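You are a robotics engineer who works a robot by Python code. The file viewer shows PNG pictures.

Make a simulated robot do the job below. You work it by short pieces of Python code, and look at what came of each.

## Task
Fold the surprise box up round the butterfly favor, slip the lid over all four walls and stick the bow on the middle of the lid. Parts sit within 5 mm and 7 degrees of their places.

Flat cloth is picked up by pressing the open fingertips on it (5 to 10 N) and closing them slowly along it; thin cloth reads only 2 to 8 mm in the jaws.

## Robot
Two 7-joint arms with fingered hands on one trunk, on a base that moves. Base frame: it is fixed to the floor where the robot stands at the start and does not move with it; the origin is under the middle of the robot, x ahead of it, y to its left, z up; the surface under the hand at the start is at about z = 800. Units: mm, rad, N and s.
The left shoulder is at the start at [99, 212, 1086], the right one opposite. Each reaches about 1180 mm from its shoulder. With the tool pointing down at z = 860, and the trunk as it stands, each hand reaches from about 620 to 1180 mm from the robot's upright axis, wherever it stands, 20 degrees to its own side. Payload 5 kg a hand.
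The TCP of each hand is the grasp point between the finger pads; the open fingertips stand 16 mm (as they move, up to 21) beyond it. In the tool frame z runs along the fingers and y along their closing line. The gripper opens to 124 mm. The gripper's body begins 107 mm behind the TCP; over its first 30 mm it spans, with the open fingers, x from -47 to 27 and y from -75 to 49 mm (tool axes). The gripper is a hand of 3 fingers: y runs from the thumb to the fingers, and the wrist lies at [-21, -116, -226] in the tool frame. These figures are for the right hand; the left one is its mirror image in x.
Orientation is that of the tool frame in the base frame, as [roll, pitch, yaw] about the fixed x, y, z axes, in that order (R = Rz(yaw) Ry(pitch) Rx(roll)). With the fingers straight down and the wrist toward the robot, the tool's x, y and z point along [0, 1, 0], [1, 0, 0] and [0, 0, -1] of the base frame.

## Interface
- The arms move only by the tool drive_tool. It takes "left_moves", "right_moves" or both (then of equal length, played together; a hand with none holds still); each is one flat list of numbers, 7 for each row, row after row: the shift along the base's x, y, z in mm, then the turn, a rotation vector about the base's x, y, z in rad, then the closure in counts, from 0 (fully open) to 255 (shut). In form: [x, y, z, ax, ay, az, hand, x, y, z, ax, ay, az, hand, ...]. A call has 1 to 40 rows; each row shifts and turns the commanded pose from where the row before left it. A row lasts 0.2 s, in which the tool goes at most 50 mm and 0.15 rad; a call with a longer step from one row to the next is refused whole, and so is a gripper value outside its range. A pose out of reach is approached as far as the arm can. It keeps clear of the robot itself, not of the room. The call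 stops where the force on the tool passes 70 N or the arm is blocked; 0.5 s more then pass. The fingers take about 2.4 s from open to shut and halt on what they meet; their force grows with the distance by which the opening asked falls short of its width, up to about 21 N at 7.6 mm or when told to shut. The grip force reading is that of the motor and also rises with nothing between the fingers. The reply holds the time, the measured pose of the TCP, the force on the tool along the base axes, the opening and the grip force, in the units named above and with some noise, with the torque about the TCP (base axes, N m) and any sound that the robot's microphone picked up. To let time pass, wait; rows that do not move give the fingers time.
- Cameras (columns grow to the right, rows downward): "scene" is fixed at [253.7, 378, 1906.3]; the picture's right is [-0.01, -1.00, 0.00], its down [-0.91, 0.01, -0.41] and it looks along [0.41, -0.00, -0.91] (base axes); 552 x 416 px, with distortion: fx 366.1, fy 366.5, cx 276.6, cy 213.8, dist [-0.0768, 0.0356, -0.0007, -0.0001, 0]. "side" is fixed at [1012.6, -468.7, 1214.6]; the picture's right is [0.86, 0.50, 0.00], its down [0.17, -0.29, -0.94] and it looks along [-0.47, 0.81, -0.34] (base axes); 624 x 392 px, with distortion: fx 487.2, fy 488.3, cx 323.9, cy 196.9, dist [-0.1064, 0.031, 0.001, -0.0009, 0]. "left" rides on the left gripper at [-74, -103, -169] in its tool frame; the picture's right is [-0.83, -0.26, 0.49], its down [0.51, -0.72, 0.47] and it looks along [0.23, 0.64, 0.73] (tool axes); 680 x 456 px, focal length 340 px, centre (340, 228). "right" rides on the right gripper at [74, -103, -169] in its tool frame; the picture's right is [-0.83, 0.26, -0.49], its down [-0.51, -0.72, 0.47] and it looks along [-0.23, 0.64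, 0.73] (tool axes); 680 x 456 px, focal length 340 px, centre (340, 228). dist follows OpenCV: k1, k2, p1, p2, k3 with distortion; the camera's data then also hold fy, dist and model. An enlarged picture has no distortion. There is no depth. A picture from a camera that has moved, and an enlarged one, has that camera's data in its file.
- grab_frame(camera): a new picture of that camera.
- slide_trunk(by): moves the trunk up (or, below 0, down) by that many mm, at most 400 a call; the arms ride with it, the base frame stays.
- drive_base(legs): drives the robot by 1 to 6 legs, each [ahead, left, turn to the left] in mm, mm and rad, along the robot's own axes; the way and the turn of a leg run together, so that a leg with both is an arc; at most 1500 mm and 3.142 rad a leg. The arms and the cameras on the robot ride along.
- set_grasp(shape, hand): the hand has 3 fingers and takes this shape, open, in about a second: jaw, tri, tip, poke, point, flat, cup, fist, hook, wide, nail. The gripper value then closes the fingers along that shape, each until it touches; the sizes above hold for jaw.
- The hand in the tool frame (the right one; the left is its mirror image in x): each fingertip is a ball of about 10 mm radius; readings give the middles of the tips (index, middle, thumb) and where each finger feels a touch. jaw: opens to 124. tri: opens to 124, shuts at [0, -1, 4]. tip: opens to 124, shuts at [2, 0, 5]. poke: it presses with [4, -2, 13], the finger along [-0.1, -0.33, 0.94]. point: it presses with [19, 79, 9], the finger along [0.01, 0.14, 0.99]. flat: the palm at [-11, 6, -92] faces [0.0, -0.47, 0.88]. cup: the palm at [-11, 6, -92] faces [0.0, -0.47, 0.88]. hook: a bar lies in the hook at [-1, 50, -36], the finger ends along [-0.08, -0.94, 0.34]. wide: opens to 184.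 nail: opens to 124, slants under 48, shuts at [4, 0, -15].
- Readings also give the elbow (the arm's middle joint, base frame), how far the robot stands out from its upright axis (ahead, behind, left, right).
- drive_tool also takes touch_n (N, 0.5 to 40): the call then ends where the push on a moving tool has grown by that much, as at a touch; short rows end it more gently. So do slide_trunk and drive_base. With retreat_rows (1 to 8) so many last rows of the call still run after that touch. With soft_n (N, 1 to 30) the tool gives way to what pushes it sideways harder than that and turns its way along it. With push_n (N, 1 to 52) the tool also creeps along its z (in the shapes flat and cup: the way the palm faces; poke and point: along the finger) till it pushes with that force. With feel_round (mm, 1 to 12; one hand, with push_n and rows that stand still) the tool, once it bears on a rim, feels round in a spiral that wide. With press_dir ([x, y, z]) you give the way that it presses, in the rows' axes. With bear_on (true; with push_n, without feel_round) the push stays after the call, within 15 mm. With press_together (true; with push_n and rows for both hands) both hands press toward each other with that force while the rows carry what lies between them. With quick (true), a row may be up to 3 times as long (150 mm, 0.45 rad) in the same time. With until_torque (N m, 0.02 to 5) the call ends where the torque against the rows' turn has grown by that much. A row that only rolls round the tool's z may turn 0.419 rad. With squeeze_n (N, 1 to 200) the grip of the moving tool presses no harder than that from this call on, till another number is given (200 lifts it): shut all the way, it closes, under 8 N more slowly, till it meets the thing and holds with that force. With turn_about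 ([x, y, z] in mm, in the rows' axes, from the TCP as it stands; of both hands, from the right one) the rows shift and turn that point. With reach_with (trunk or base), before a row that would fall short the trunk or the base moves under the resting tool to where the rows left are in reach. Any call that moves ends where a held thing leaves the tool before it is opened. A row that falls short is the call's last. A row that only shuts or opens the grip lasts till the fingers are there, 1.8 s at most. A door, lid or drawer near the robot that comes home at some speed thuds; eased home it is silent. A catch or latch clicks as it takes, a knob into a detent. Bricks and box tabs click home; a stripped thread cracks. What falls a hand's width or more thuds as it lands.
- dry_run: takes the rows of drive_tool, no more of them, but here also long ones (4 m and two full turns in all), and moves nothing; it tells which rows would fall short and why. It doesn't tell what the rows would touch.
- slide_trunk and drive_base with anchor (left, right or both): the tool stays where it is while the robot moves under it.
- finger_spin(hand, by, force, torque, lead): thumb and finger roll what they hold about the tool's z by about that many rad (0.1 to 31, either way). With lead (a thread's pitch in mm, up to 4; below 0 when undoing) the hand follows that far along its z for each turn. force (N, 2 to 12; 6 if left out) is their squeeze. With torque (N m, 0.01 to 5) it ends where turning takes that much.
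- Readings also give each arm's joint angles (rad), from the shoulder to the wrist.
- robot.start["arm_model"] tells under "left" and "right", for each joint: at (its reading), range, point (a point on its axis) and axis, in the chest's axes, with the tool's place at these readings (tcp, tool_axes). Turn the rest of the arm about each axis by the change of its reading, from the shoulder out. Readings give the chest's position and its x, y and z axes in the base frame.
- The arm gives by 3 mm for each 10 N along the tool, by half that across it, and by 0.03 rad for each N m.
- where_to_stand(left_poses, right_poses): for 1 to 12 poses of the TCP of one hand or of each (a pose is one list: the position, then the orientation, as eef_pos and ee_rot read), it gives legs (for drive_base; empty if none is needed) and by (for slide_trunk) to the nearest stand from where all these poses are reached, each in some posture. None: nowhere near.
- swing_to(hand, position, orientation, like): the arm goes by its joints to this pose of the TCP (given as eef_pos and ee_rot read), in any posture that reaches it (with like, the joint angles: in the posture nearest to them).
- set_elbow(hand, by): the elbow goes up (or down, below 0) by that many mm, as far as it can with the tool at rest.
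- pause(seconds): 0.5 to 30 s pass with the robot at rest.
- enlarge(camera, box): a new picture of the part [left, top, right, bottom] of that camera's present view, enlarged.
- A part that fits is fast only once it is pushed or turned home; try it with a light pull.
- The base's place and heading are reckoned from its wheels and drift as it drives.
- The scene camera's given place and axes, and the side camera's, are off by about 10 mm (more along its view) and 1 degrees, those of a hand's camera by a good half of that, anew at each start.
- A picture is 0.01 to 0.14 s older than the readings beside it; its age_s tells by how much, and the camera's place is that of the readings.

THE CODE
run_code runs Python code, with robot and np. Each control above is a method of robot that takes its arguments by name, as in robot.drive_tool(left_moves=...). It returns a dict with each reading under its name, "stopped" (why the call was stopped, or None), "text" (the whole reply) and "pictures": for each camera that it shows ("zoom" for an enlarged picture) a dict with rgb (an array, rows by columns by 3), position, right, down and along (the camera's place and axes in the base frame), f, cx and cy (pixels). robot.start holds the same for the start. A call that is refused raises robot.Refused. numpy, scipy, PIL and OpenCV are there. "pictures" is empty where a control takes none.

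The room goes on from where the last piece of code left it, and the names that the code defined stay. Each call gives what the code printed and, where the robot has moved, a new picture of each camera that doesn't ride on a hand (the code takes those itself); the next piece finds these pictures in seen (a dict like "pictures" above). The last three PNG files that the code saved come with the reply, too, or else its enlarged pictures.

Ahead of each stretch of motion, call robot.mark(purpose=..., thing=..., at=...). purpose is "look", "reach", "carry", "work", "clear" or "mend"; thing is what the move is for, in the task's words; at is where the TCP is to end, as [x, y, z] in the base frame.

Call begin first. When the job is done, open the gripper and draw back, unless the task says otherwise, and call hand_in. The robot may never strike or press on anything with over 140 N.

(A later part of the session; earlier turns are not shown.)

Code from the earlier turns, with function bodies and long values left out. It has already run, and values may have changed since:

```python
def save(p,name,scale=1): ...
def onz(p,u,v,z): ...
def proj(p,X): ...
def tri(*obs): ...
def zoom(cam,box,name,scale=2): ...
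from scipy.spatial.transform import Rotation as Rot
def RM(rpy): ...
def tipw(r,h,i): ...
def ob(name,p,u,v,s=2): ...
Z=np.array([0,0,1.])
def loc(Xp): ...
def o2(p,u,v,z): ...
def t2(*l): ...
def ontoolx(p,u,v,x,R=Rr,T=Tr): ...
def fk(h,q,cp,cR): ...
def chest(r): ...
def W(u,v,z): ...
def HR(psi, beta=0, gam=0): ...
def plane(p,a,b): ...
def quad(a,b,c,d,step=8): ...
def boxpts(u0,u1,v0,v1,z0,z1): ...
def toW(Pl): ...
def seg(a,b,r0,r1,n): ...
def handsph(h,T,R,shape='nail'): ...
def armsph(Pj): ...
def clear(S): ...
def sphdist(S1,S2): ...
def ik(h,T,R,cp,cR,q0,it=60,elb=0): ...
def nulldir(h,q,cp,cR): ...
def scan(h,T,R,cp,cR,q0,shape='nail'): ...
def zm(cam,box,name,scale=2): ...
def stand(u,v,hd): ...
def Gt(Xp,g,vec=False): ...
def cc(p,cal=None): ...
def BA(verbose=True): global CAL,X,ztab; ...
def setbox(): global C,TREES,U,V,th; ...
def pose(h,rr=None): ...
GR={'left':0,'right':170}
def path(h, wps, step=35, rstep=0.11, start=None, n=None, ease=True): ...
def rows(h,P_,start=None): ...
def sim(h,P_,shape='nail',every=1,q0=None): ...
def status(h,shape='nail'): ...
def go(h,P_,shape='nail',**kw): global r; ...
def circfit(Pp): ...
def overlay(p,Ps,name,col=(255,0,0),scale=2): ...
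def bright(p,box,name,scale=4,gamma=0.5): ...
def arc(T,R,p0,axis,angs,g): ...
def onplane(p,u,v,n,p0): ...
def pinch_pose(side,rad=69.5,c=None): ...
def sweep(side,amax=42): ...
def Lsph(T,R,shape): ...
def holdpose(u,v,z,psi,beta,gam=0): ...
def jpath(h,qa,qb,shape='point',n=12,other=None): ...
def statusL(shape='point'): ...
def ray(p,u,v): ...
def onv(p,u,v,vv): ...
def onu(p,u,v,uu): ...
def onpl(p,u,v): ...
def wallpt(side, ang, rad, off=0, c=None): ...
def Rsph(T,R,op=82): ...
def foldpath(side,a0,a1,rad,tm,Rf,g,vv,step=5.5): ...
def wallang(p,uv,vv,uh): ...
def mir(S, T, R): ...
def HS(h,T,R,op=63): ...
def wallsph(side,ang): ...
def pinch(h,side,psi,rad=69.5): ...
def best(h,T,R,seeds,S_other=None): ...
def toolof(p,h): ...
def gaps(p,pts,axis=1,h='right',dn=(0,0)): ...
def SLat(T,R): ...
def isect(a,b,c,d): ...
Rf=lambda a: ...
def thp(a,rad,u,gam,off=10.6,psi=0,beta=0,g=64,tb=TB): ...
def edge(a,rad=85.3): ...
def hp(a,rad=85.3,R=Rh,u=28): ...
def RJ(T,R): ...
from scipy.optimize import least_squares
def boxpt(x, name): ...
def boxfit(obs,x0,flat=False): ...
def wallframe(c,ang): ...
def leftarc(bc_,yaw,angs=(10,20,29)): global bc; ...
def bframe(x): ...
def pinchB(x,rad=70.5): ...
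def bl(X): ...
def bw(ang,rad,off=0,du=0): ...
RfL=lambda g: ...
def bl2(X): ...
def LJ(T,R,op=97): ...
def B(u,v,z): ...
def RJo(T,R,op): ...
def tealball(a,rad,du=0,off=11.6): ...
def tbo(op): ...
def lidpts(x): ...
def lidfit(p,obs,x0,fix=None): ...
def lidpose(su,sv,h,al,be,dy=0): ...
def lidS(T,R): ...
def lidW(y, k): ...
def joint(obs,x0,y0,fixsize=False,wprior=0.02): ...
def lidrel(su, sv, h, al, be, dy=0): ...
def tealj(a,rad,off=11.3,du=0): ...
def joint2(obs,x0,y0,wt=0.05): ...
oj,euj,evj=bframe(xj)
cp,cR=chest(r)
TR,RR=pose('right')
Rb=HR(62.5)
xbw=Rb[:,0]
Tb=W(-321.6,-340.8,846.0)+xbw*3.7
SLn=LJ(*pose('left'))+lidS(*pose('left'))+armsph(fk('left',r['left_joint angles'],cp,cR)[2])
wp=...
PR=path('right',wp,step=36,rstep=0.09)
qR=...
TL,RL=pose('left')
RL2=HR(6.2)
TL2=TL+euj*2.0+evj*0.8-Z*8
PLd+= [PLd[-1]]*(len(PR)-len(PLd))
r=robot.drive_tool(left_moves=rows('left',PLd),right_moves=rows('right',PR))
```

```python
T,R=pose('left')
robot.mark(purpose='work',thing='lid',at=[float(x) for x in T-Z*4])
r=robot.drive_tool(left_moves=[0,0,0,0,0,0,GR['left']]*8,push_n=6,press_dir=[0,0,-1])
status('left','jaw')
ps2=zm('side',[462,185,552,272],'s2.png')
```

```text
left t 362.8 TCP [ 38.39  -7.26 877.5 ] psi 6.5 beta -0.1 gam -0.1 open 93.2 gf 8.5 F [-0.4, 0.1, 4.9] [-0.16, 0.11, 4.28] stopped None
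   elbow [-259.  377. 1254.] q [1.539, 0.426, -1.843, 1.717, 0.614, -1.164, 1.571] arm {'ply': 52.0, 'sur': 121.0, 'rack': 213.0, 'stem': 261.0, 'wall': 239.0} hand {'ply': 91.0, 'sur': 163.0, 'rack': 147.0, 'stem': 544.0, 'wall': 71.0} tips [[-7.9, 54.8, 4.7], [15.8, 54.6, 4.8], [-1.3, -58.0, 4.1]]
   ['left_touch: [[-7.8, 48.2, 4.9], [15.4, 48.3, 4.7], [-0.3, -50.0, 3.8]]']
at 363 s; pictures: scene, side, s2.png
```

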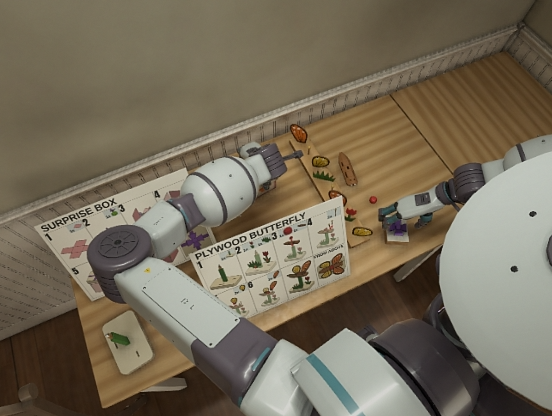

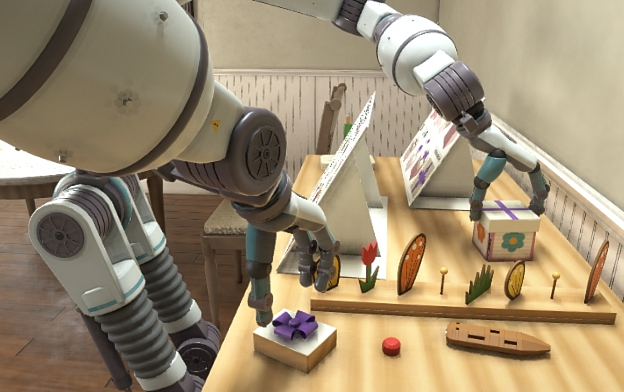

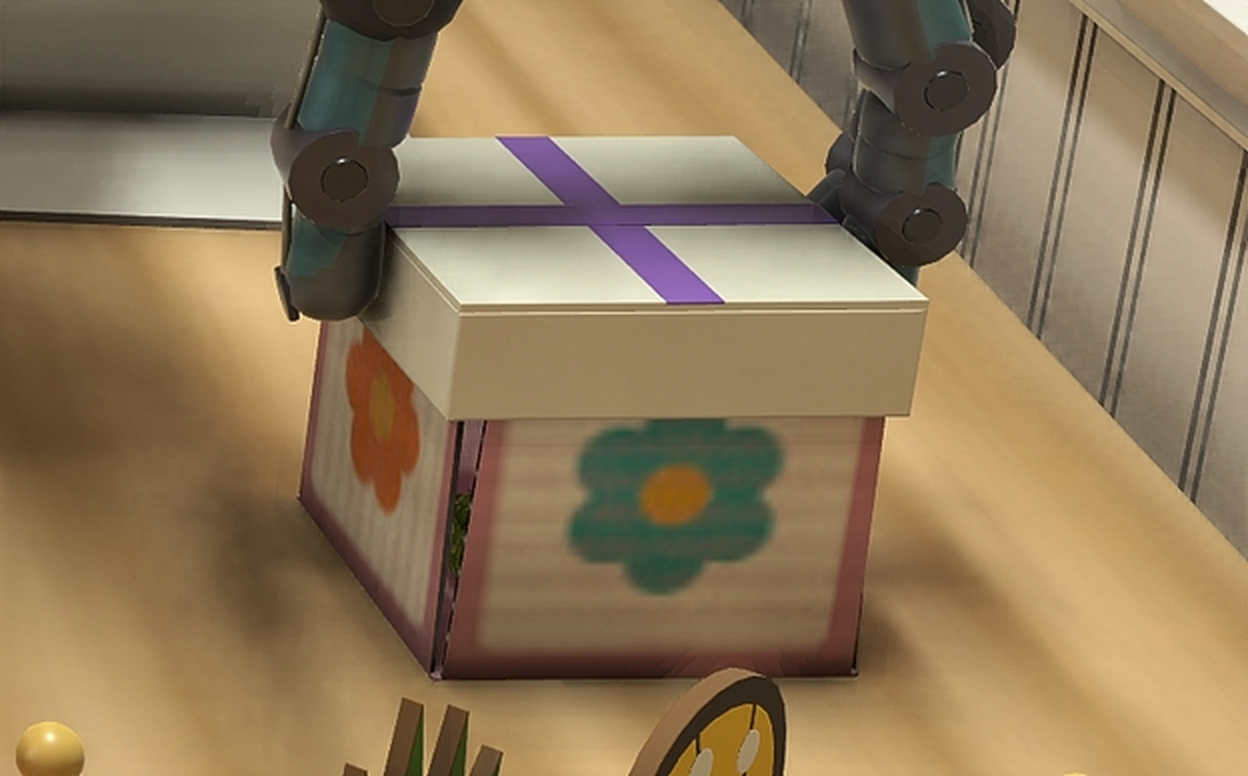

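```python
p=ps2; c=cc(p)
bL=loc(o2(p,437,679,800)); bR=loc(o2(p,857,676,800)); bB=loc(o2(p,299,499,800)); print('base corners',bL,bR,bB)
obs={( -1,-1,0):(449,419),(1,-1,0):(909,414),(-1,-1,1):(459,305),(1,-1,1):(928,299),(1,1,1):(733,136)}
def lp(x,k):
    Rl=Rot.from_euler('zxy',np.radians([x[3],x[4],x[5]])).as_matrix(); q=Rl@np.array([k[0]*48.35,k[1]*48.35,(k[2]-1)*26.0])+x[:3]; return W(*q)
def f(x):
    e=[]
    for k,uv in obs.items(): e+=list(proj(c,lp(x,k))-np.array(uv)/2)
    e.append((x[1]+7)*5)
    return e
s=least_squares(f,[37,-7,887,6,0,0]); print(s.x, np.abs(s.fun).max())
pl=robot.grab_frame(camera='left')['pictures']['left']; save(pl,'l.png') if False else None
from PIL import Image
Image.fromarray(pl['rgb']).resize((1360,912),Image.LANCZOS).save('l.png')
pp=zm('scene',[30,160,230,310],'sign.png')
```

```text
base corners [ -0.35 -58.39 800.  ] [ 88.78 -48.82 800.  ] [-11.18  30.57 800.  ]
[ 36.47  -6.99 886.48   6.52  -0.03  -0.29] 1.3502797221367473
at 363 s; pictures: l.png, sign.png
```

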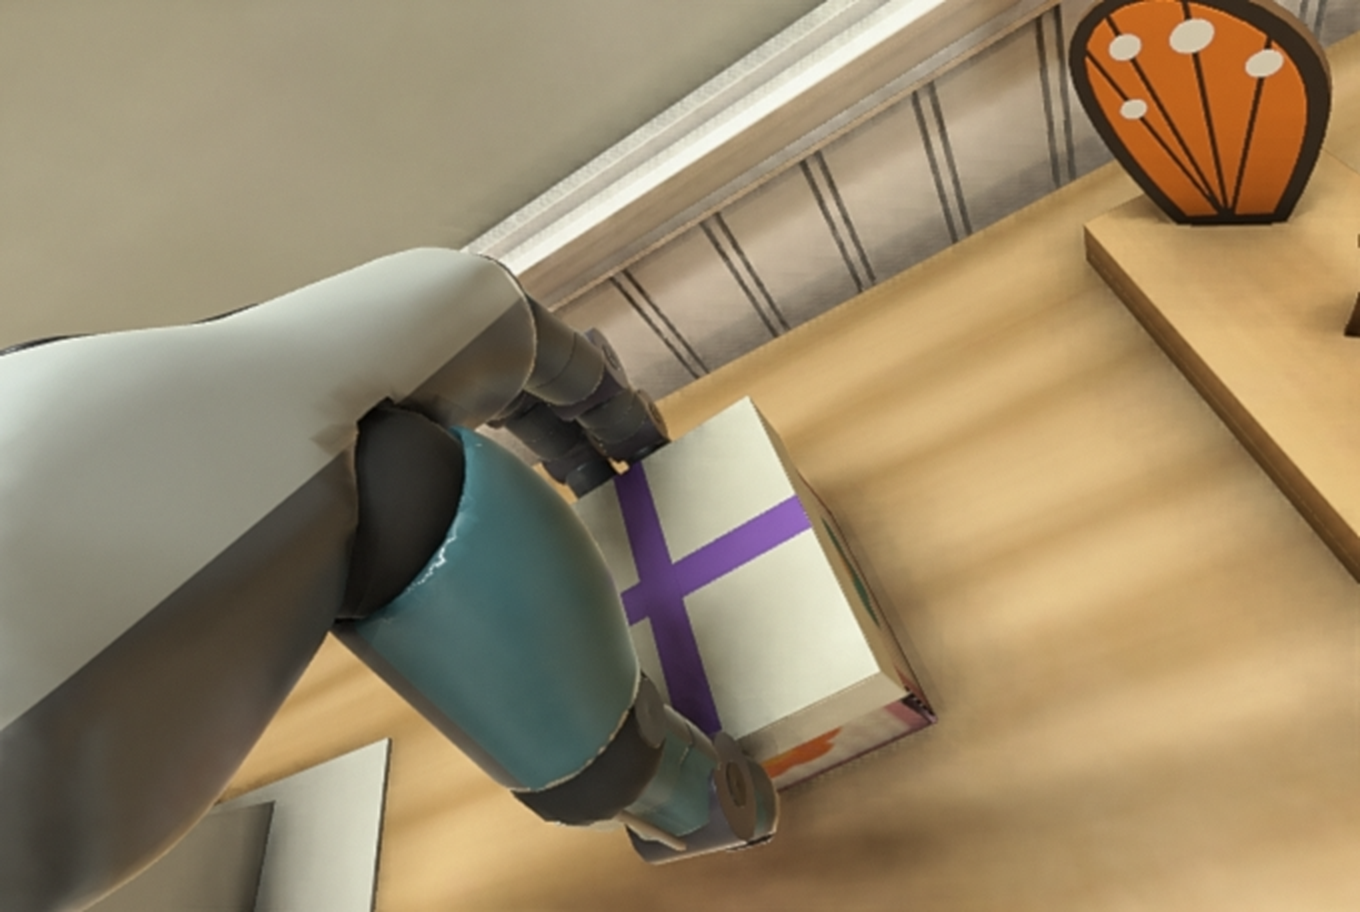

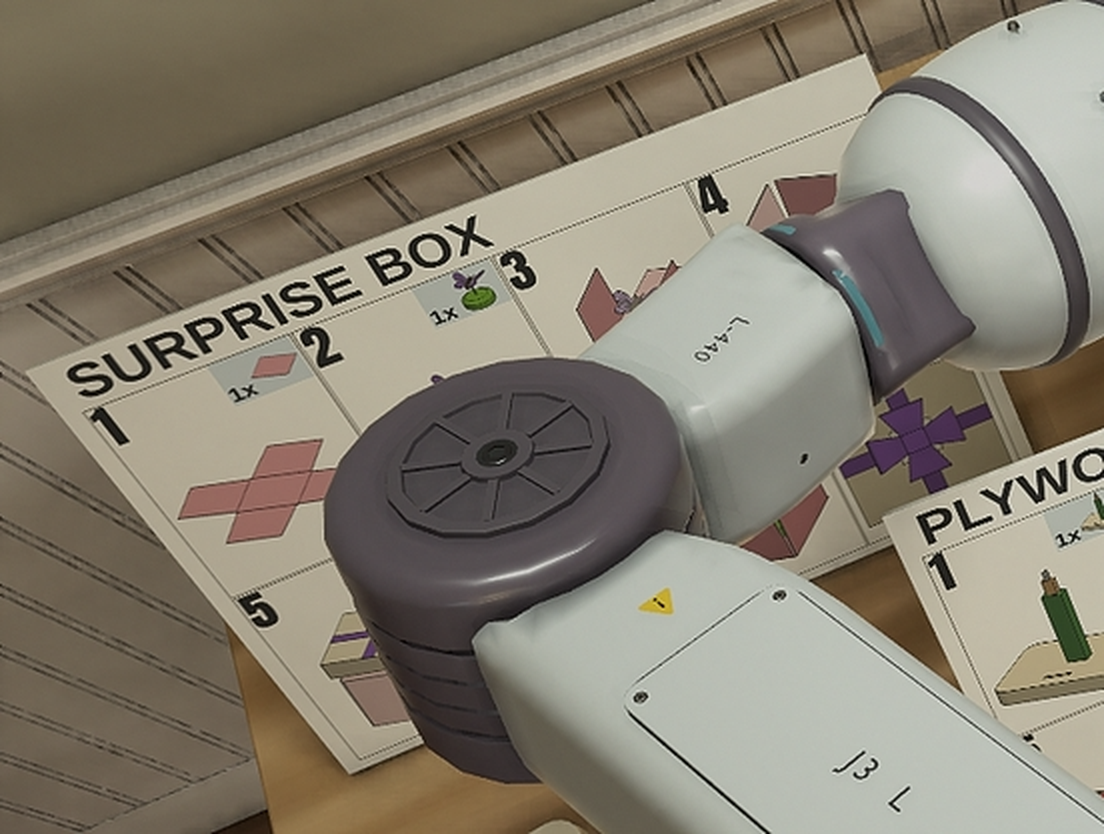

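```python
pr=zm('right',[220,230,420,410],'r.png')
pb=zm('side',[245,295,345,375],'b.png')
pc=zm('scene',[372,195,432,250],'c.png')
print(pr['rgb'].shape,pb['rgb'].shape,pc['rgb'].shape)
print(r['right_fingertips'], r['right_gripper_width'])
```

```text
(456, 680, 3) (388, 624, 3) (417, 552, 3)
[[9.0, 50.0, 4.6], [-16.1, 51.0, 5.2], [0.1, -51.3, 3.3]] 82.7
at 363 s; pictures: r.png, b.png, c.png
```

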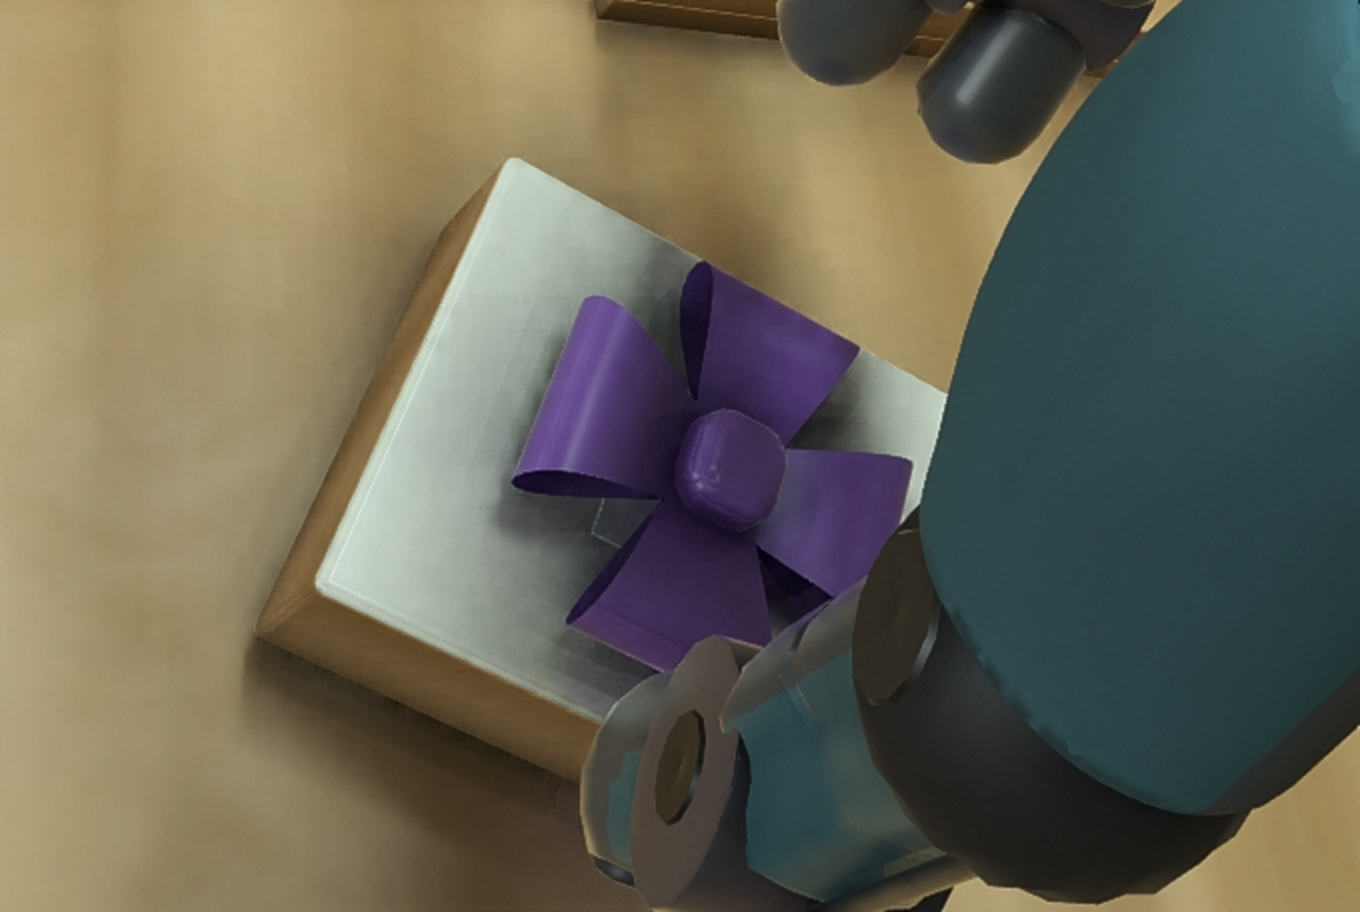

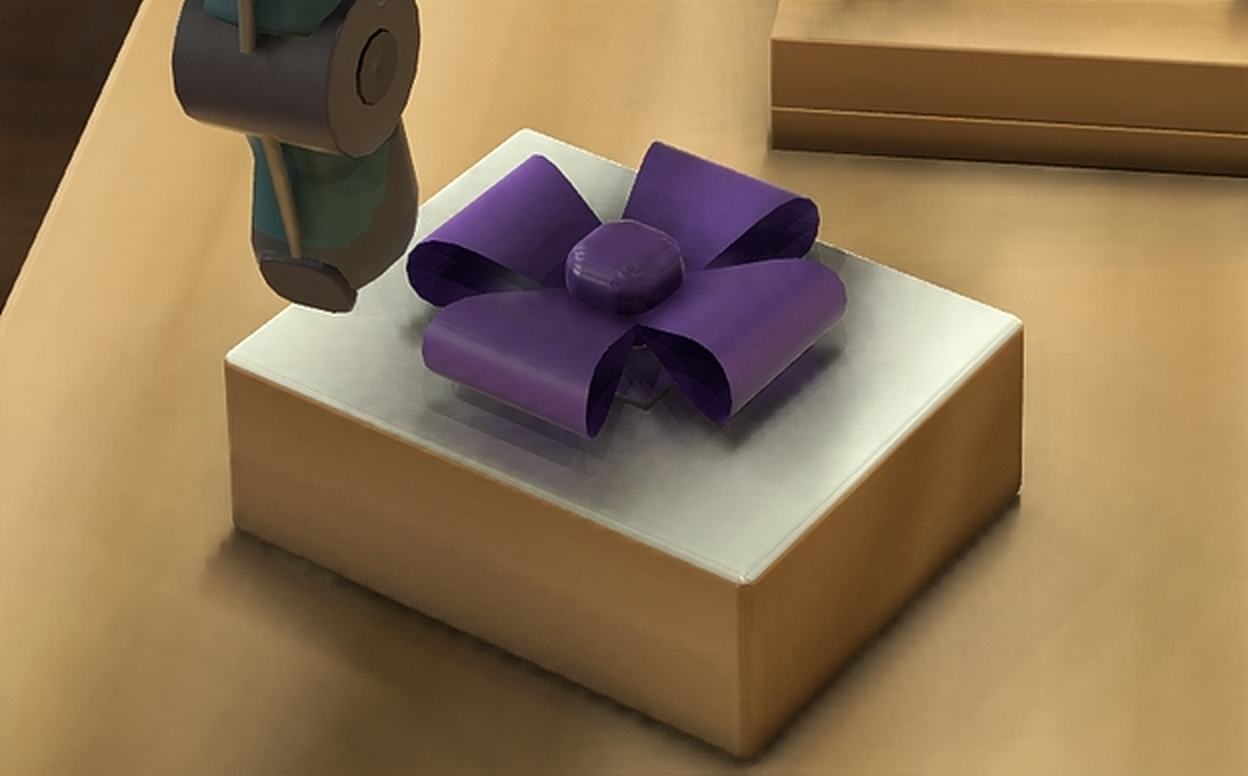

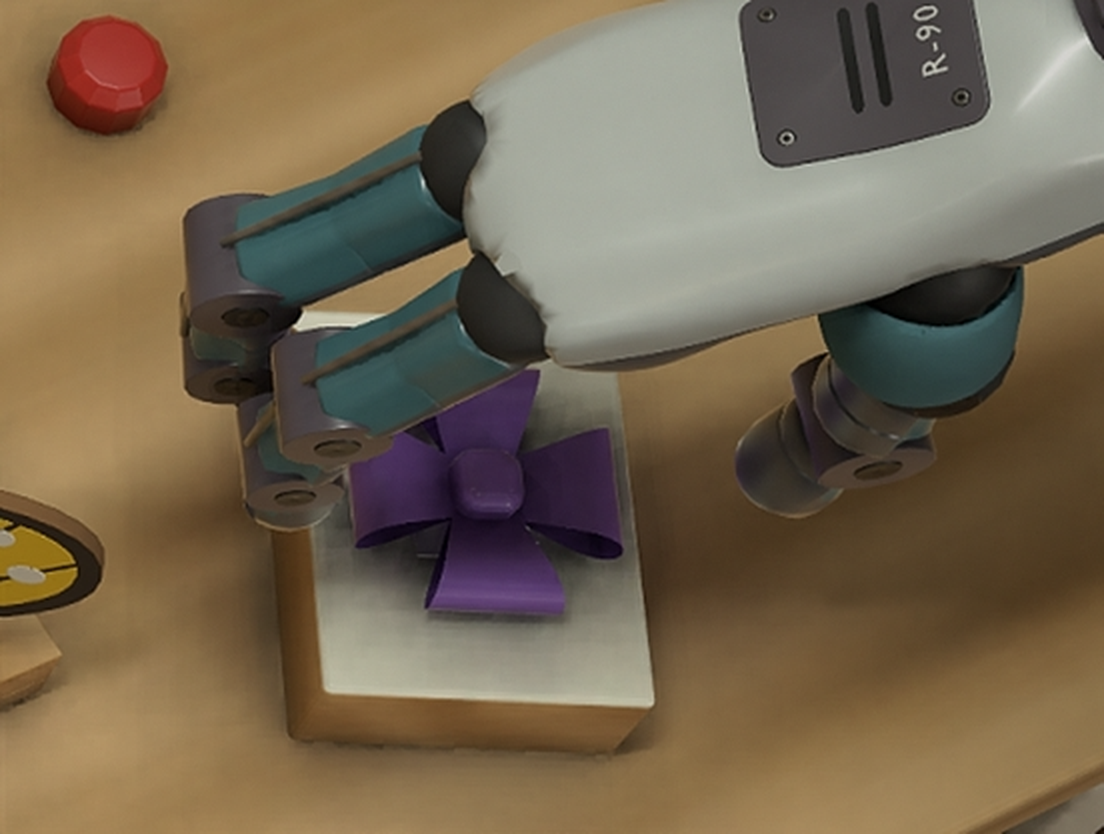

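```python
def T3(*l):
    o=t2(*l); return o
for nm,l in {'knot':[(pr,730,470),(pb,625,266),(pc,487,483)],'A':[(pr,513,159),(pb,527,129),(pc,327,692)],'B':[(pr,318,585),(pb,226,358),(pc,652,705)],'Bb':[(pr,257,632),(pb,234,526),(pc,612,751)]}.items():
    o=t2(*l); X=o[0] if isinstance(o,tuple) else o
    print(nm,loc(X), o[1:] if isinstance(o,tuple) else '', [ (2*proj(cc(p),X)-np.array([u,v])).round() for p,u,v in l])
    o=t2(l[0],l[1]); X=o[0] if isinstance(o,tuple) else o; print('   r+side',loc(X))
Tr,Rr=toolof(pr,'right'); print(loc(Tr), loc(pose('right')[0]))
for z in (838,840,842): X=o2(pr,730,470,z); print(z,loc(X),Rr.T@(X-Tr))
# fingertip check: project index tip, middle tip
for t in r['right_fingertips']: X=Tr+Rr@np.array(t); print(2*proj(cc(pr),X),2*proj(cc(pb),X),2*proj(cc(pc),X))
```

```text
knot [-320.89 -341.34  841.44] (array([1.5, 0.4, 1.2]),) [array([-11.,  -1.]), array([ 3., -2.]), array([ 0., -6.])]
   r+side [-320.51 -342.19  842.36]
A [-343.43 -290.23  829.36] (array([2. , 0.2, 1.8]),) [array([-13.,  -2.]), array([ 2., -0.]), array([-1., -8.])]
   r+side [-342.79 -291.77  830.97]
B [-375.68 -350.43  829.18] (array([2. , 0.7, 1.4]),) [array([-17.,   1.]), array([ 5., -2.]), array([-1., -6.])]
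   r+side [-375.05 -351.24  830.24]
Bb [-375.82 -350.8   801.31] (array([1.9, 0.7, 1.3]),) [array([-14.,   2.]), array([ 4., -2.]), array([-2., -6.])]
   r+side [-375.2  -351.44  802.22]
[-324.13 -335.19  880.41] [-323.9  -336.76  881.  ]
838 [-317.18 -340.64  838.  ] [-8.79 -1.8  42.38]
840 [-318.33 -341.13  840.  ] [-7.99 -2.76 40.38]
842 [-319.49 -341.62  842.  ] [-7.18 -3.72 38.38]
[847.15  13.36] [ 754.72 -144.81] [281.9  467.41]
[988.92  94.63] [901.48 -97.35] [265.34 357.99]
[705.89 763.97] [374.14 195.17] [772.25 442.56]
at 363 s; pictures: none, as the robot has not moved
```

```python
cp,cR=chest(r)
Rl=HR(6.5); Tl0=pose('left')[0]
def scan(h,P,q,op,verbose=True):
    out=[]
    for T,R,g in P:
        q,ok=ik(h,T,R,cp,cR,q); Pj=fk(h,q,cp,cR)[2]
        Sh=LJ(T,R,op) if h=='left' else RJo(T,R,op)
        out.append((q,armsph(Pj)+Sh))
        if verbose: print(loc(T).round(),ok,q.round(2),'arm',list(clear(armsph(Pj)).values()),'hand',list(clear(Sh).values()))
    return out
PL=[(Tl0,Rl,60),(Tl0,Rl,40),(Tl0,Rl,30)]+path('left',[(Tl0+Z*30,Rl,30),(W(15,45,975),HR(6.5),30),(W(-60,150,1100),HR(0),30)],step=45,start=(Tl0,Rl))
PL=[(a,b,30 if i>2 else g) for i,(a,b,g) in enumerate(PL)]
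oL=scan('left',PL,r['left_joint angles'],112)
Rb=HR(62.5); Tb=W(-318.9,-341.2,846.5)+Rb[:,0]*3.7+Rb[:,1]*0.3
Rf=HR(6.5); Tf=W(37,-7,904)+Rf[:,0]*3.7
PR=path('right',[(Tb+Z*25,Rb,140),(W(-280,-340,945),HR(55),140),(W(-140,-290,1005),HR(32),140),(W(15,-170,995),HR(12),140),(Tf+Z*45+W(0,-25,0)-W(0,0,0),Rf,140),(Tf,Rf,140)],step=45,start=(Tb,Rb))
oR=scan('right',PR,r['right_joint angles'],58)
print([round(sphdist(oL[-1][1],o[1])) for o in oR])
```

```text
[ 38.  -7. 878.] True [ 1.54  0.42 -1.84  1.72  0.61 -1.16  1.57] arm [52.0, 121.0, 212.0, 261.0, 239.0] hand [91.0, 163.0, 148.0, 544.0, 86.0]
[ 38.  -7. 878.] True [ 1.54  0.42 -1.84  1.72  0.61 -1.16  1.57] arm [52.0, 121.0, 212.0, 261.0, 239.0] hand [91.0, 163.0, 148.0, 544.0, 86.0]
[ 38.  -7. 878.] True [ 1.54  0.42 -1.84  1.72  0.61 -1.16  1.57] arm [52.0, 121.0, 212.0, 261.0, 239.0] hand [91.0, 163.0, 148.0, 544.0, 86.0]
[ 38.  -7. 879.] True [ 1.54  0.43 -1.84  1.72  0.61 -1.16  1.57] arm [53.0, 121.0, 213.0, 261.0, 239.0] hand [92.0, 163.0, 149.0, 544.0, 86.0]
[ 38.  -7. 885.] True [ 1.55  0.43 -1.84  1.72  0.62 -1.17  1.57] arm [57.0, 123.0, 217.0, 263.0, 239.0] hand [93.0, 163.0, 149.0, 545.0, 86.0]
[ 38.  -7. 895.] True [ 1.56  0.43 -1.83  1.74  0.64 -1.18  1.56] arm [64.0, 127.0, 225.0, 267.0, 239.0] hand [97.0, 163.0, 150.0, 548.0, 86.0]
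[ 38.  -7. 910.] True [ 1.58  0.44 -1.83  1.75  0.65 -1.19  1.56] arm [74.0, 133.0, 236.0, 273.0, 239.0] hand [102.0, 163.0, 153.0, 551.0, 86.0]
[ 29.  15. 941.] True [ 1.62  0.5  -1.81  1.82  0.69 -1.21  1.54] arm [88.0, 146.0, 272.0, 278.0, 249.0] hand [109.0, 142.0, 182.0, 537.0, 95.0]
[ 14.  47. 977.] True [ 1.67  0.58 -1.8   1.91  0.73 -1.22  1.51] arm [108.0, 170.0, 318.0, 287.0, 263.0] hand [122.0, 115.0, 220.0, 518.0, 110.0]
[  -0.   72. 1008.] True [ 1.71  0.66 -1.79  1.98  0.77 -1.22  1.46] arm [129.0, 194.0, 358.0, 298.0, 278.0] hand [137.0, 102.0, 252.0, 503.0, 125.0]
[ -16.   95. 1036.] True [ 1.75  0.73 -1.78  2.04  0.81 -1.21  1.41] arm [150.0, 219.0, 397.0, 311.0, 293.0] hand [124.0, 78.0, 283.0, 491.0, 140.0]
[ -32.  117. 1062.] True [ 1.79  0.8  -1.78  2.1   0.85 -1.2   1.36] arm [170.0, 242.0, 432.0, 322.0, 309.0] hand [107.0, 57.0, 312.0, 470.0, 156.0]
[ -47.  135. 1083.] True [ 1.82  0.86 -1.77  2.14  0.89 -1.19  1.31] arm [189.0, 264.0, 462.0, 332.0, 323.0] hand [93.0, 43.0, 338.0, 451.0, 172.0]
[ -60.  150. 1100.] True [ 1.85  0.91 -1.76  2.18  0.93 -1.19  1.27] arm [204.0, 282.0, 485.0, 341.0, 336.0] hand [84.0, 41.0, 359.0, 437.0, 184.0]
[-322. -339.  848.] True [ 1.17  1.64 -1.91  2.37  0.76 -0.29  0.1 ] arm [285.0, 689.0, 228.0, 892.0, 517.0] hand [135.0, 512.0, 14.0, 828.0, 474.0]
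[-322. -339.  853.] True [ 1.17  1.65 -1.9   2.37  0.79 -0.3   0.08] arm [286.0, 690.0, 232.0, 892.0, 517.0] hand [134.0, 513.0, 16.0, 828.0, 474.0]
[-322. -339.  863.] True [ 1.17  1.67 -1.88  2.39  0.83 -0.31  0.04] arm [287.0, 692.0, 238.0, 892.0, 517.0] hand [134.0, 514.0, 21.0, 828.0, 474.0]
[-321. -339.  877.] True [ 1.18  1.69 -1.87  2.42  0.86 -0.33  0.04] arm [289.0, 695.0, 248.0, 892.0, 517.0] hand [133.0, 517.0, 26.0, 828.0, 472.0]
[-303. -340.  914.] True [ 1.22  1.74 -1.8   2.46  0.95 -0.4   0.04] arm [290.0, 697.0, 273.0, 892.0, 506.0] hand [134.0, 518.0, 41.0, 830.0, 452.0]
[-276. -340.  948.] True [ 1.27  1.75 -1.73  2.47  1.04 -0.47  0.08] arm [290.0, 695.0, 296.0, 892.0, 487.0] hand [135.0, 516.0, 62.0, 832.0, 422.0]
[-244. -334.  971.] True [ 1.33  1.72 -1.69  2.47  0.99 -0.55  0.26] arm [282.0, 680.0, 307.0, 892.0, 465.0] hand [136.0, 505.0, 71.0, 831.0, 386.0]
[-204. -319.  990.] True [ 1.39  1.65 -1.66  2.45  0.95 -0.65  0.45] arm [266.0, 654.0, 304.0, 892.0, 436.0] hand [136.0, 486.0, 67.0, 826.0, 343.0]
[-163. -301. 1003.] True [ 1.43  1.56 -1.63  2.42  0.89 -0.76  0.64] arm [246.0, 620.0, 296.0, 892.0, 404.0] hand [149.0, 463.0, 72.0, 820.0, 299.0]
[-124. -282. 1005.] True [ 1.45  1.46 -1.61  2.37  0.84 -0.85  0.79] arm [225.0, 584.0, 284.0, 892.0, 373.0] hand [147.0, 441.0, 80.0, 814.0, 258.0]
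[ -80. -259. 1004.] True [ 1.46  1.34 -1.59  2.29  0.81 -0.92  0.9 ] arm [206.0, 543.0, 272.0, 879.0, 336.0] hand [123.0, 416.0, 77.0, 800.0, 213.0]
[ -38. -231. 1002.] True [ 1.47  1.23 -1.57  2.21  0.78 -1.    1.  ] arm [192.0, 498.0, 263.0, 849.0, 299.0] hand [116.0, 391.0, 88.0, 768.0, 170.0]
[  -4. -201.  999.] True [ 1.48  1.12 -1.56  2.13  0.76 -1.07  1.1 ] arm [181.0, 454.0, 257.0, 817.0, 269.0] hand [126.0, 366.0, 79.0, 735.0, 136.0]
[  15. -170.  995.] True [ 1.48  1.02 -1.55  2.09  0.73 -1.15  1.2 ] arm [171.0, 413.0, 251.0, 782.0, 254.0] hand [139.0, 338.0, 66.0, 701.0, 117.0]
[  24. -133.  989.] True [ 1.47  0.93 -1.55  2.05  0.7  -1.2   1.25] arm [159.0, 373.0, 240.0, 744.0, 246.0] hand [142.0, 297.0, 66.0, 664.0, 108.0]
[ 31. -92. 978.] True [ 1.46  0.84 -1.56  2.    0.67 -1.25  1.31] arm [145.0, 329.0, 227.0, 702.0, 240.0] hand [142.0, 252.0, 85.0, 623.0, 102.0]
[ 35. -56. 965.] True [ 1.45  0.75 -1.56  1.95  0.65 -1.28  1.36] arm [129.0, 289.0, 215.0, 663.0, 237.0] hand [138.0, 213.0, 110.0, 585.0, 97.0]
[ 37. -30. 950.] True [ 1.43  0.69 -1.57  1.91  0.62 -1.31  1.4 ] arm [115.0, 258.0, 201.0, 633.0, 234.0] hand [128.0, 184.0, 131.0, 556.0, 96.0]
[ 37. -14. 929.] True [ 1.41  0.65 -1.58  1.87  0.59 -1.3   1.42] arm [101.0, 237.0, 183.0, 612.0, 233.0] hand [116.0, 164.0, 145.0, 536.0, 96.0]
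[ 37.  -3. 904.] True [ 1.38  0.62 -1.6   1.83  0.56 -1.28  1.44] arm [88.0, 221.0, 162.0, 596.0, 233.0] hand [104.0, 149.0, 155.0, 522.0, 96.0]
[273, 273, 273, 273, 273, 273, 273, 273, 273, 273, 273, 248, 215, 186, 160, 140, 117, 93, 81, 75]
at 363 s; pictures: none, as the robot has not moved
```

```python
PL=path('left',[(Tl0+Z*30,Rl,30),(W(15,35,985),HR(6.5),30),(W(-30,100,1085),HR(3),30),(W(-70,170,1140),HR(0),30)],step=48,start=(Tl0,Rl))
PL=[(a,b,30) for a,b,g in PL]
oL=scan('left',PL,r['left_joint angles'],112)
print([round(sphdist(oL[-1][1],o[1])) for o in oR], len(PL))
print(max(np.linalg.norm(a[0]-b[0]) for a,b in zip(PL,PL[1:])))
print(robot.dry_run(left_moves=rows('left',PL))['text'])
```

```text
[ 38.  -7. 879.] True [ 1.54  0.43 -1.84  1.72  0.61 -1.16  1.57] arm [53.0, 121.0, 213.0, 261.0, 239.0] hand [92.0, 163.0, 149.0, 544.0, 86.0]
[ 38.  -7. 886.] True [ 1.55  0.43 -1.84  1.73  0.62 -1.17  1.57] arm [57.0, 123.0, 218.0, 264.0, 239.0] hand [94.0, 163.0, 149.0, 546.0, 86.0]
[ 38.  -7. 897.] True [ 1.56  0.43 -1.83  1.74  0.64 -1.18  1.56] arm [65.0, 128.0, 226.0, 268.0, 239.0] hand [97.0, 163.0, 150.0, 548.0, 86.0]
[ 37.  -5. 916.] True [ 1.58  0.45 -1.82  1.76  0.66 -1.2   1.55] arm [77.0, 135.0, 242.0, 274.0, 240.0] hand [104.0, 162.0, 156.0, 551.0, 87.0]
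[ 24.  20. 960.] True [ 1.64  0.52 -1.8   1.86  0.71 -1.23  1.53] arm [100.0, 158.0, 289.0, 285.0, 254.0] hand [118.0, 140.0, 191.0, 538.0, 100.0]
[   8.   46. 1004.] True [ 1.7   0.6  -1.79  1.95  0.76 -1.25  1.5 ] arm [129.0, 190.0, 339.0, 299.0, 270.0] hand [140.0, 123.0, 227.0, 527.0, 116.0]
[  -9.   70. 1044.] True [ 1.75  0.67 -1.77  2.02  0.82 -1.25  1.45] arm [158.0, 223.0, 386.0, 315.0, 286.0] hand [133.0, 104.0, 264.0, 520.0, 133.0]
[ -26.   94. 1078.] True [ 1.8   0.75 -1.75  2.09  0.88 -1.25  1.39] arm [185.0, 255.0, 430.0, 331.0, 303.0] hand [116.0, 80.0, 299.0, 497.0, 150.0]
[ -43.  121. 1105.] True [ 1.84  0.83 -1.74  2.14  0.93 -1.24  1.33] arm [208.0, 281.0, 468.0, 345.0, 319.0] hand [103.0, 62.0, 335.0, 472.0, 167.0]
[ -58.  147. 1126.] True [ 1.88  0.9  -1.73  2.18  0.97 -1.23  1.26] arm [226.0, 302.0, 502.0, 354.0, 334.0] hand [97.0, 59.0, 369.0, 449.0, 182.0]
[ -70.  170. 1140.] True [ 1.9   0.97 -1.72  2.2   1.01 -1.21  1.2 ] arm [239.0, 319.0, 529.0, 361.0, 346.0] hand [95.0, 67.0, 397.0, 429.0, 194.0]
[273, 273, 273, 273, 273, 273, 273, 273, 273, 273, 273, 273, 252, 225, 202, 178, 142, 116, 106, 107] 11
53.20007348847348
every row is in reach
left fingertips at the last pose, as now bent (base frame): [[775.0, 572.0, 1133.0], [765.0, 593.0, 1133.0], [669.0, 532.0, 1134.0]]
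at 363 s; pictures: scene, side
```

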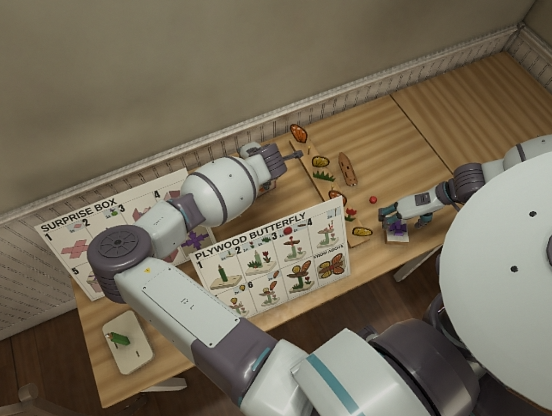

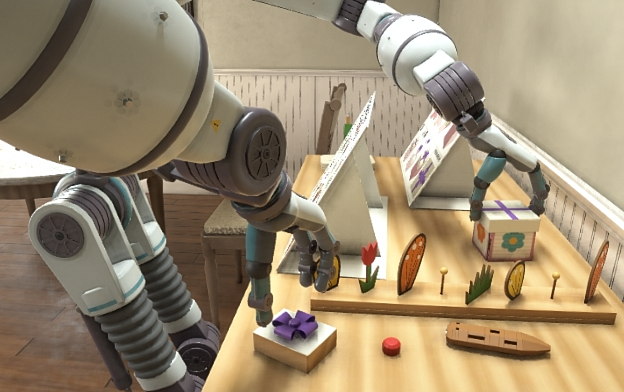

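```python
Tl0,Rl0=pose('left'); Tr0,Rr0=pose('right')
PL=path('left',[(Tl0+Z*32,Rl,25),(W(15,35,985),HR(6.5),25),(W(-30,100,1085),HR(3),25),(W(-70,170,1140),HR(0),25)],step=42,start=(Tl0,Rl0))
PL=[(Tl0,Rl0,25)]+[(a,b,25) for a,b,g in PL]
Tb=W(-319.2,-341.2,848.0)+Rb[:,0]*3.7+Rb[:,1]*0.3
PR=[(Tr0,Rr0,88)]+path('right',[(Tb+Z*15,Rb,96),(Tb,Rb,104)],n=len(PL)-1,start=(Tr0,Rr0))
print(len(PL),max(np.linalg.norm(a[0]-b[0]) for a,b in zip(PL,PL[1:])))
robot.mark(purpose='reach',thing='bow',at=[float(x) for x in Tb])
r=robot.drive_tool(left_moves=rows('left',PL),right_moves=rows('right',PR)); GR['left']=25; GR['right']=104
status('left','jaw'); status('right','jaw')
pr=zm('right',[220,200,460,410],'r.png'); pb=zm('side',[245,295,345,375],'b.png'); ps3=zm('side',[462,185,552,272],'s3.png')
```

```text
14 47.5572960525023
left t 368.6 TCP [ -69.7   173.47 1137.  ] psi -0.1 beta -0.1 gam 0.0 open 112.5 gf 0.0 F [-1.0, 0.8, 0.4] None stopped None
   elbow [-433.  561. 1398.] q [1.895, 0.974, -1.724, 2.204, 1.004, -1.204, 1.197] arm {'ply': 237.0, 'sur': 317.0, 'rack': 529.0, 'stem': 360.0, 'wall': 346.0} hand {'ply': 104.0, 'sur': 72.0, 'rack': 407.0, 'stem': 430.0, 'wall': 178.0} tips [[-8.1, 66.3, 5.1], [15.2, 65.9, 5.3], [0.1, -67.3, 4.5]]
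right t 368.6 TCP [-323.34 -339.65  850.2 ] psi 62.8 beta 0.3 gam -0.0 open 73.5 gf 0.1 F [0.4, 0.7, 0.6] None stopped None
   elbow [-528. -751. 1355.] q [1.157, 1.646, -1.894, 2.37, 0.773, -0.302, 0.082] arm {'ply': 285.0, 'sur': 689.0, 'rack': 229.0, 'stem': 892.0, 'wall': 517.0} hand {'ply': 119.0, 'sur': 487.0, 'rack': -4.0, 'stem': 809.0, 'wall': 468.0} tips [[8.0, 46.1, 5.0], [-15.8, 46.8, 4.6], [-0.4, -47.9, 4.1]]
at 369 s; pictures: scene, side, r.png, b.png, s3.png
```

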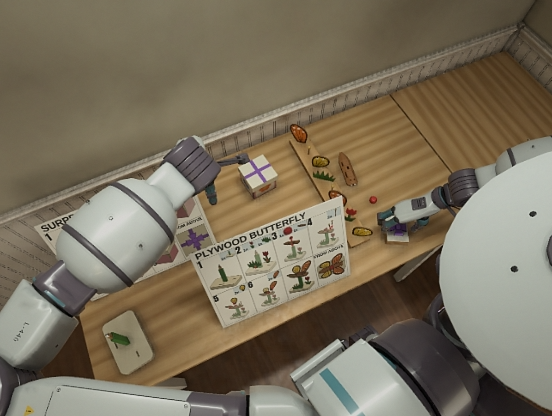

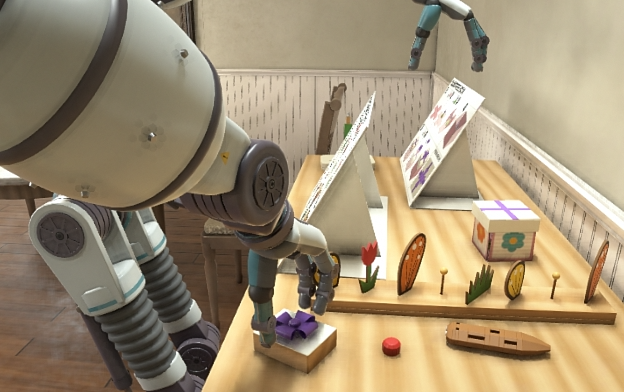

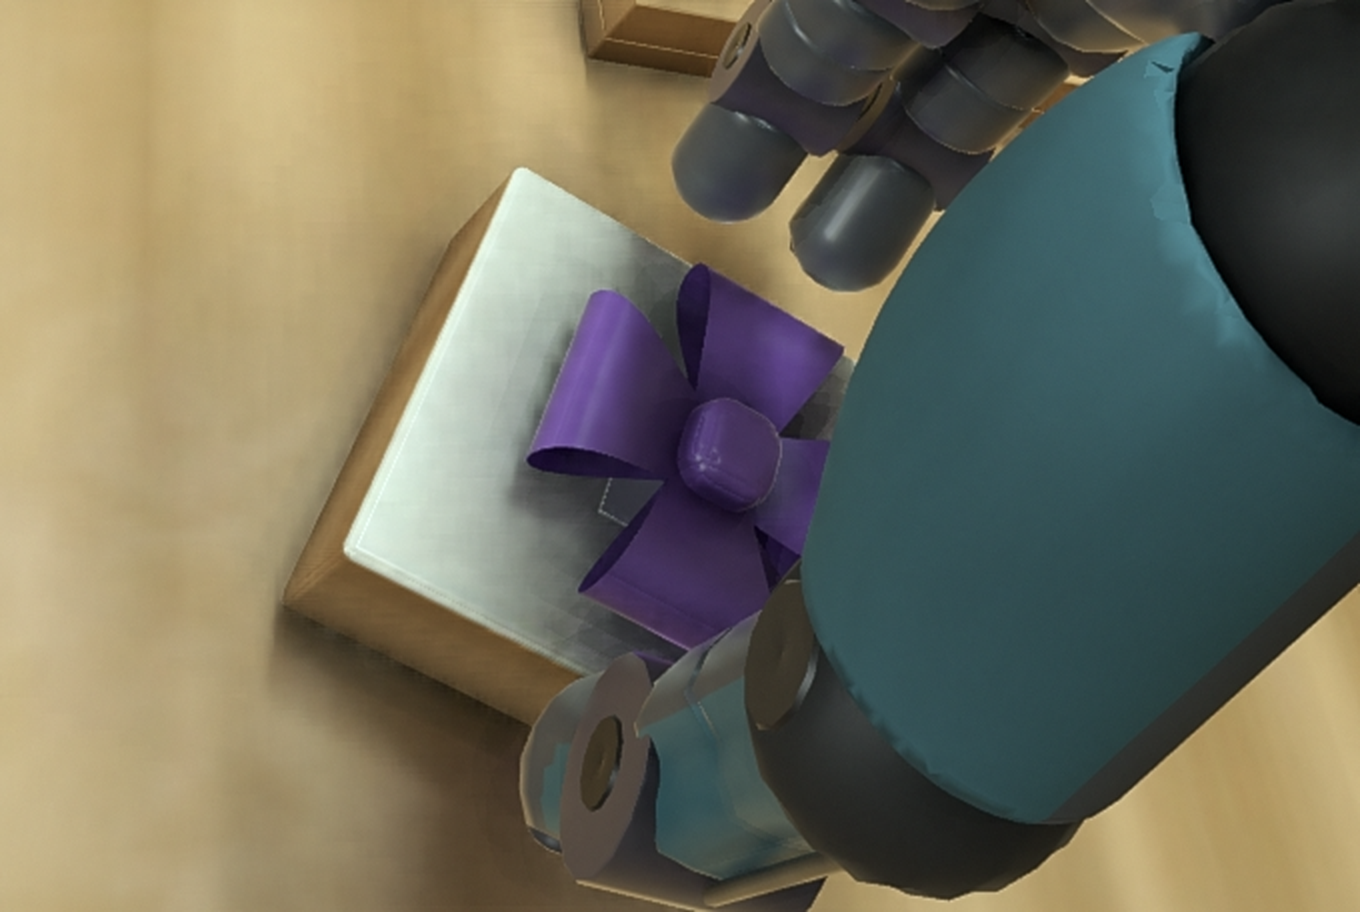

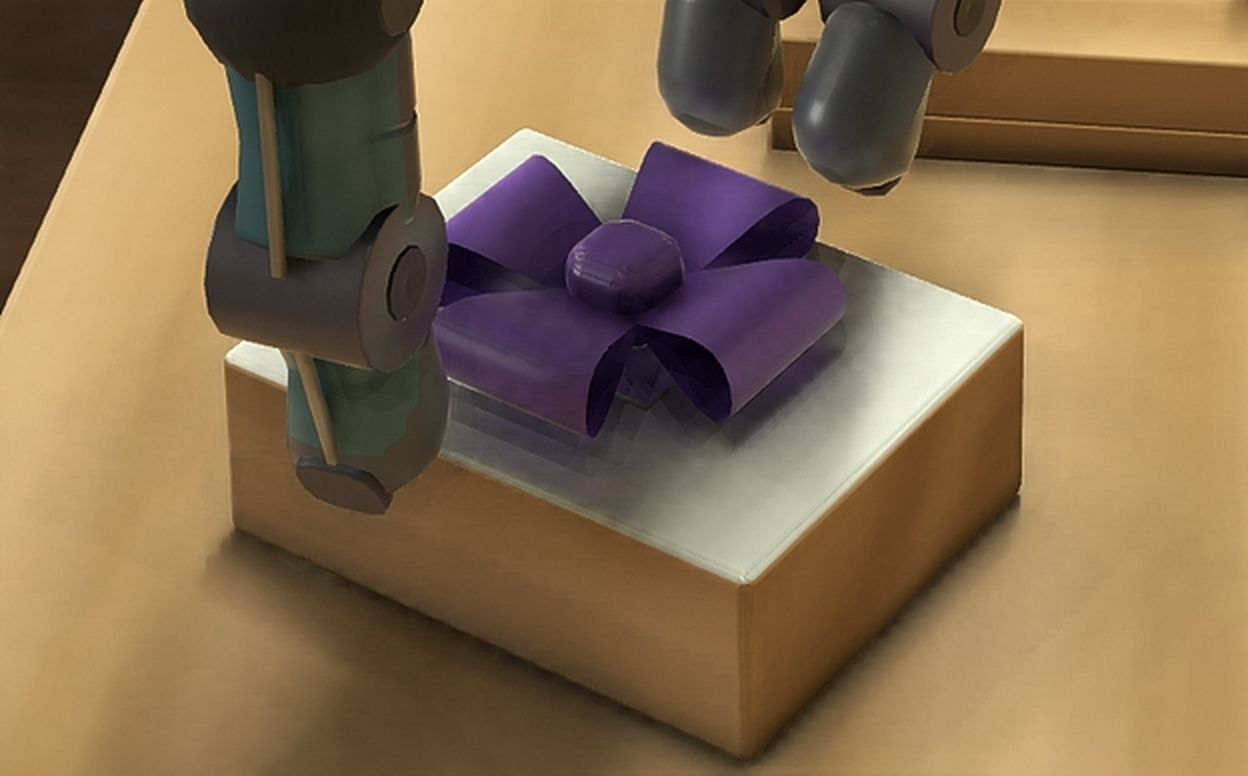

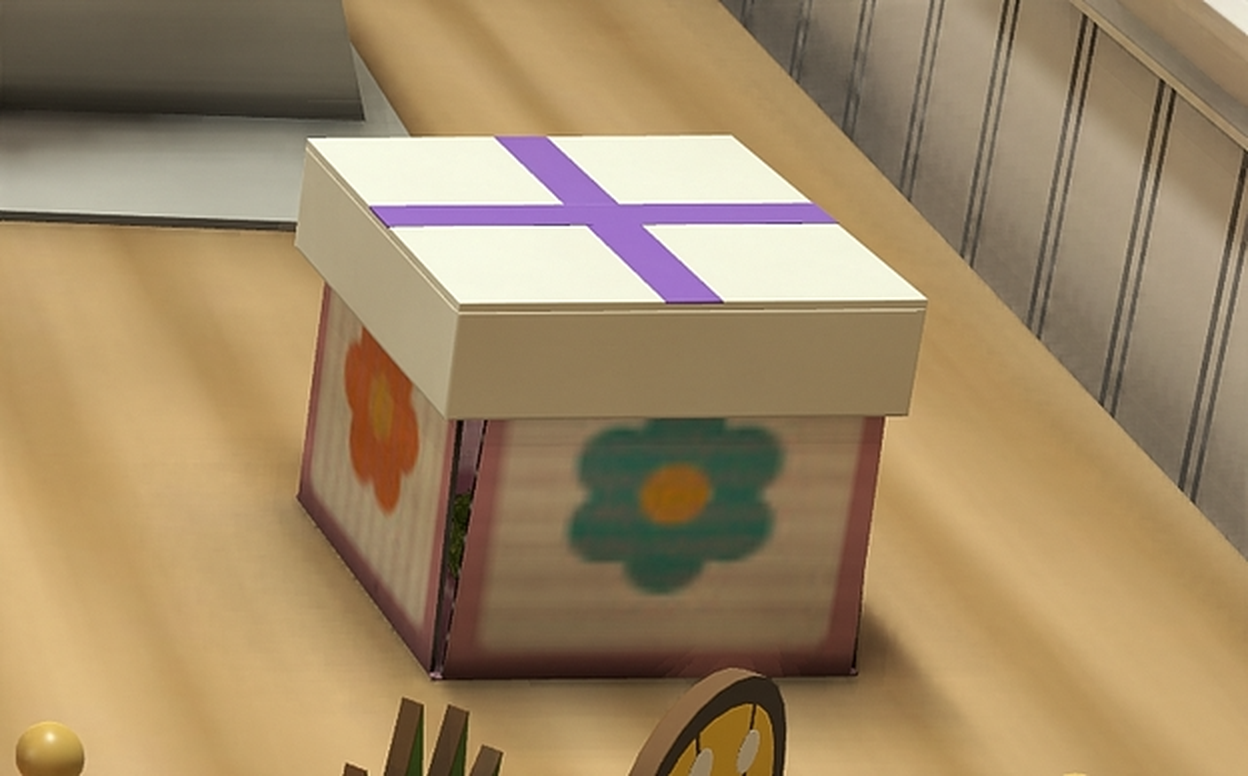

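```python
Tr,Rr=toolof(pr,'right'); print(loc(Tr))
for nm,l in {'knot':[(pr,729,452),(pb,625,266)],'A':[(pr,521,169),(pb,527,129)],'B':[(pr,345,550),(pb,226,358)],'Bb':[(pr,284,602),(pb,234,526)],'idx':[(pr,724,169),(pb,718,76)],'mid':[(pr,845,238),(pb,853,126)],'loopF1':[(pr,699,266),(pb,657,143)],'loopF2':[(pr,842,348),(pb,812,201)]}.items():
    X,e=t2(*l); print(nm,loc(X),'tool',Rr.T@(X-Tr),e)
for t in r['right_fingertips']: X=Tr+Rr@np.array(t); print(2*proj(cc(pr),X),2*proj(cc(pb),X))
```

```text
[-323.94 -338.74  849.41]
knot [-320.59 -342.2   842.39] tool [-4.59 -1.53  7.01] [0.8 0.8]
A [-342.88 -292.19  831.17] tool [38.   32.87 18.27] [0.6 0.6]
B [-375.25 -351.25  830.19] tool [ 39.91 -34.45  19.46] [1. 1.]
Bb [-375.28 -351.7   802.39] tool [ 39.64 -34.78  47.26] [1. 1.]
idx [-313.29 -296.02  844.55] tool [ 9.96 42.9   4.76] [0.7 0.7]
mid [-291.94 -306.97  844.47] tool [-14.03  42.88   4.76] [1. 1.]
loopF1 [-320.28 -312.74  843.14] tool [ 8.56 24.83  6.22] [0.5 0.5]
loopF2 [-296.25 -325.65  843.36] tool [-18.71  24.29   5.91] [0.6 0.6]
[734.76 163.54] [743.59  67.76]
[854.14 228.36] [881.32 110.66]
[623.32 759.79] [399.59 405.19]
at 369 s; pictures: none, as the robot has not moved
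```

```python
T,R=pose('right')
d=R@np.array([-2.5,1.6,2.6])
robot.mark(purpose='reach',thing='bow',at=[float(x) for x in T+d])
r=robot.drive_tool(right_moves=[*map(float,d*0.6),0,0,0,108,*map(float,d*0.4),0,0,0,114, 0,0,0,0,0,0,255],squeeze_n=5); GR['right']=255
status('right','jaw')
pr=zm('right',[220,200,460,410],'r.png'); pb=zm('side',[245,295,345,375],'b.png')
```

```text
right t 370.8 TCP [-321.77 -338.6   845.7 ] psi 62.9 beta 0.3 gam 0.0 open 51.8 gf 4.2 F [0.7, 0.9, 1.0] None stopped None
   elbow [-524. -750. 1354.] q [1.155, 1.635, -1.894, 2.36, 0.771, -0.298, 0.087] arm {'ply': 283.0, 'sur': 686.0, 'rack': 226.0, 'stem': 892.0, 'wall': 514.0} hand {'ply': 119.0, 'sur': 484.0, 'rack': -6.0, 'stem': 808.0, 'wall': 466.0} tips [[8.8, 34.3, 4.7], [-16.4, 35.2, 4.9], [-0.2, -36.3, 3.3]]
   ['right_touch: [[8.3, 27.3, 6.2], [-16.9, 30.0, 11.3], [-0.2, -29.3, 4.3]]']
at 371 s; pictures: scene, side, r.png, b.png
```

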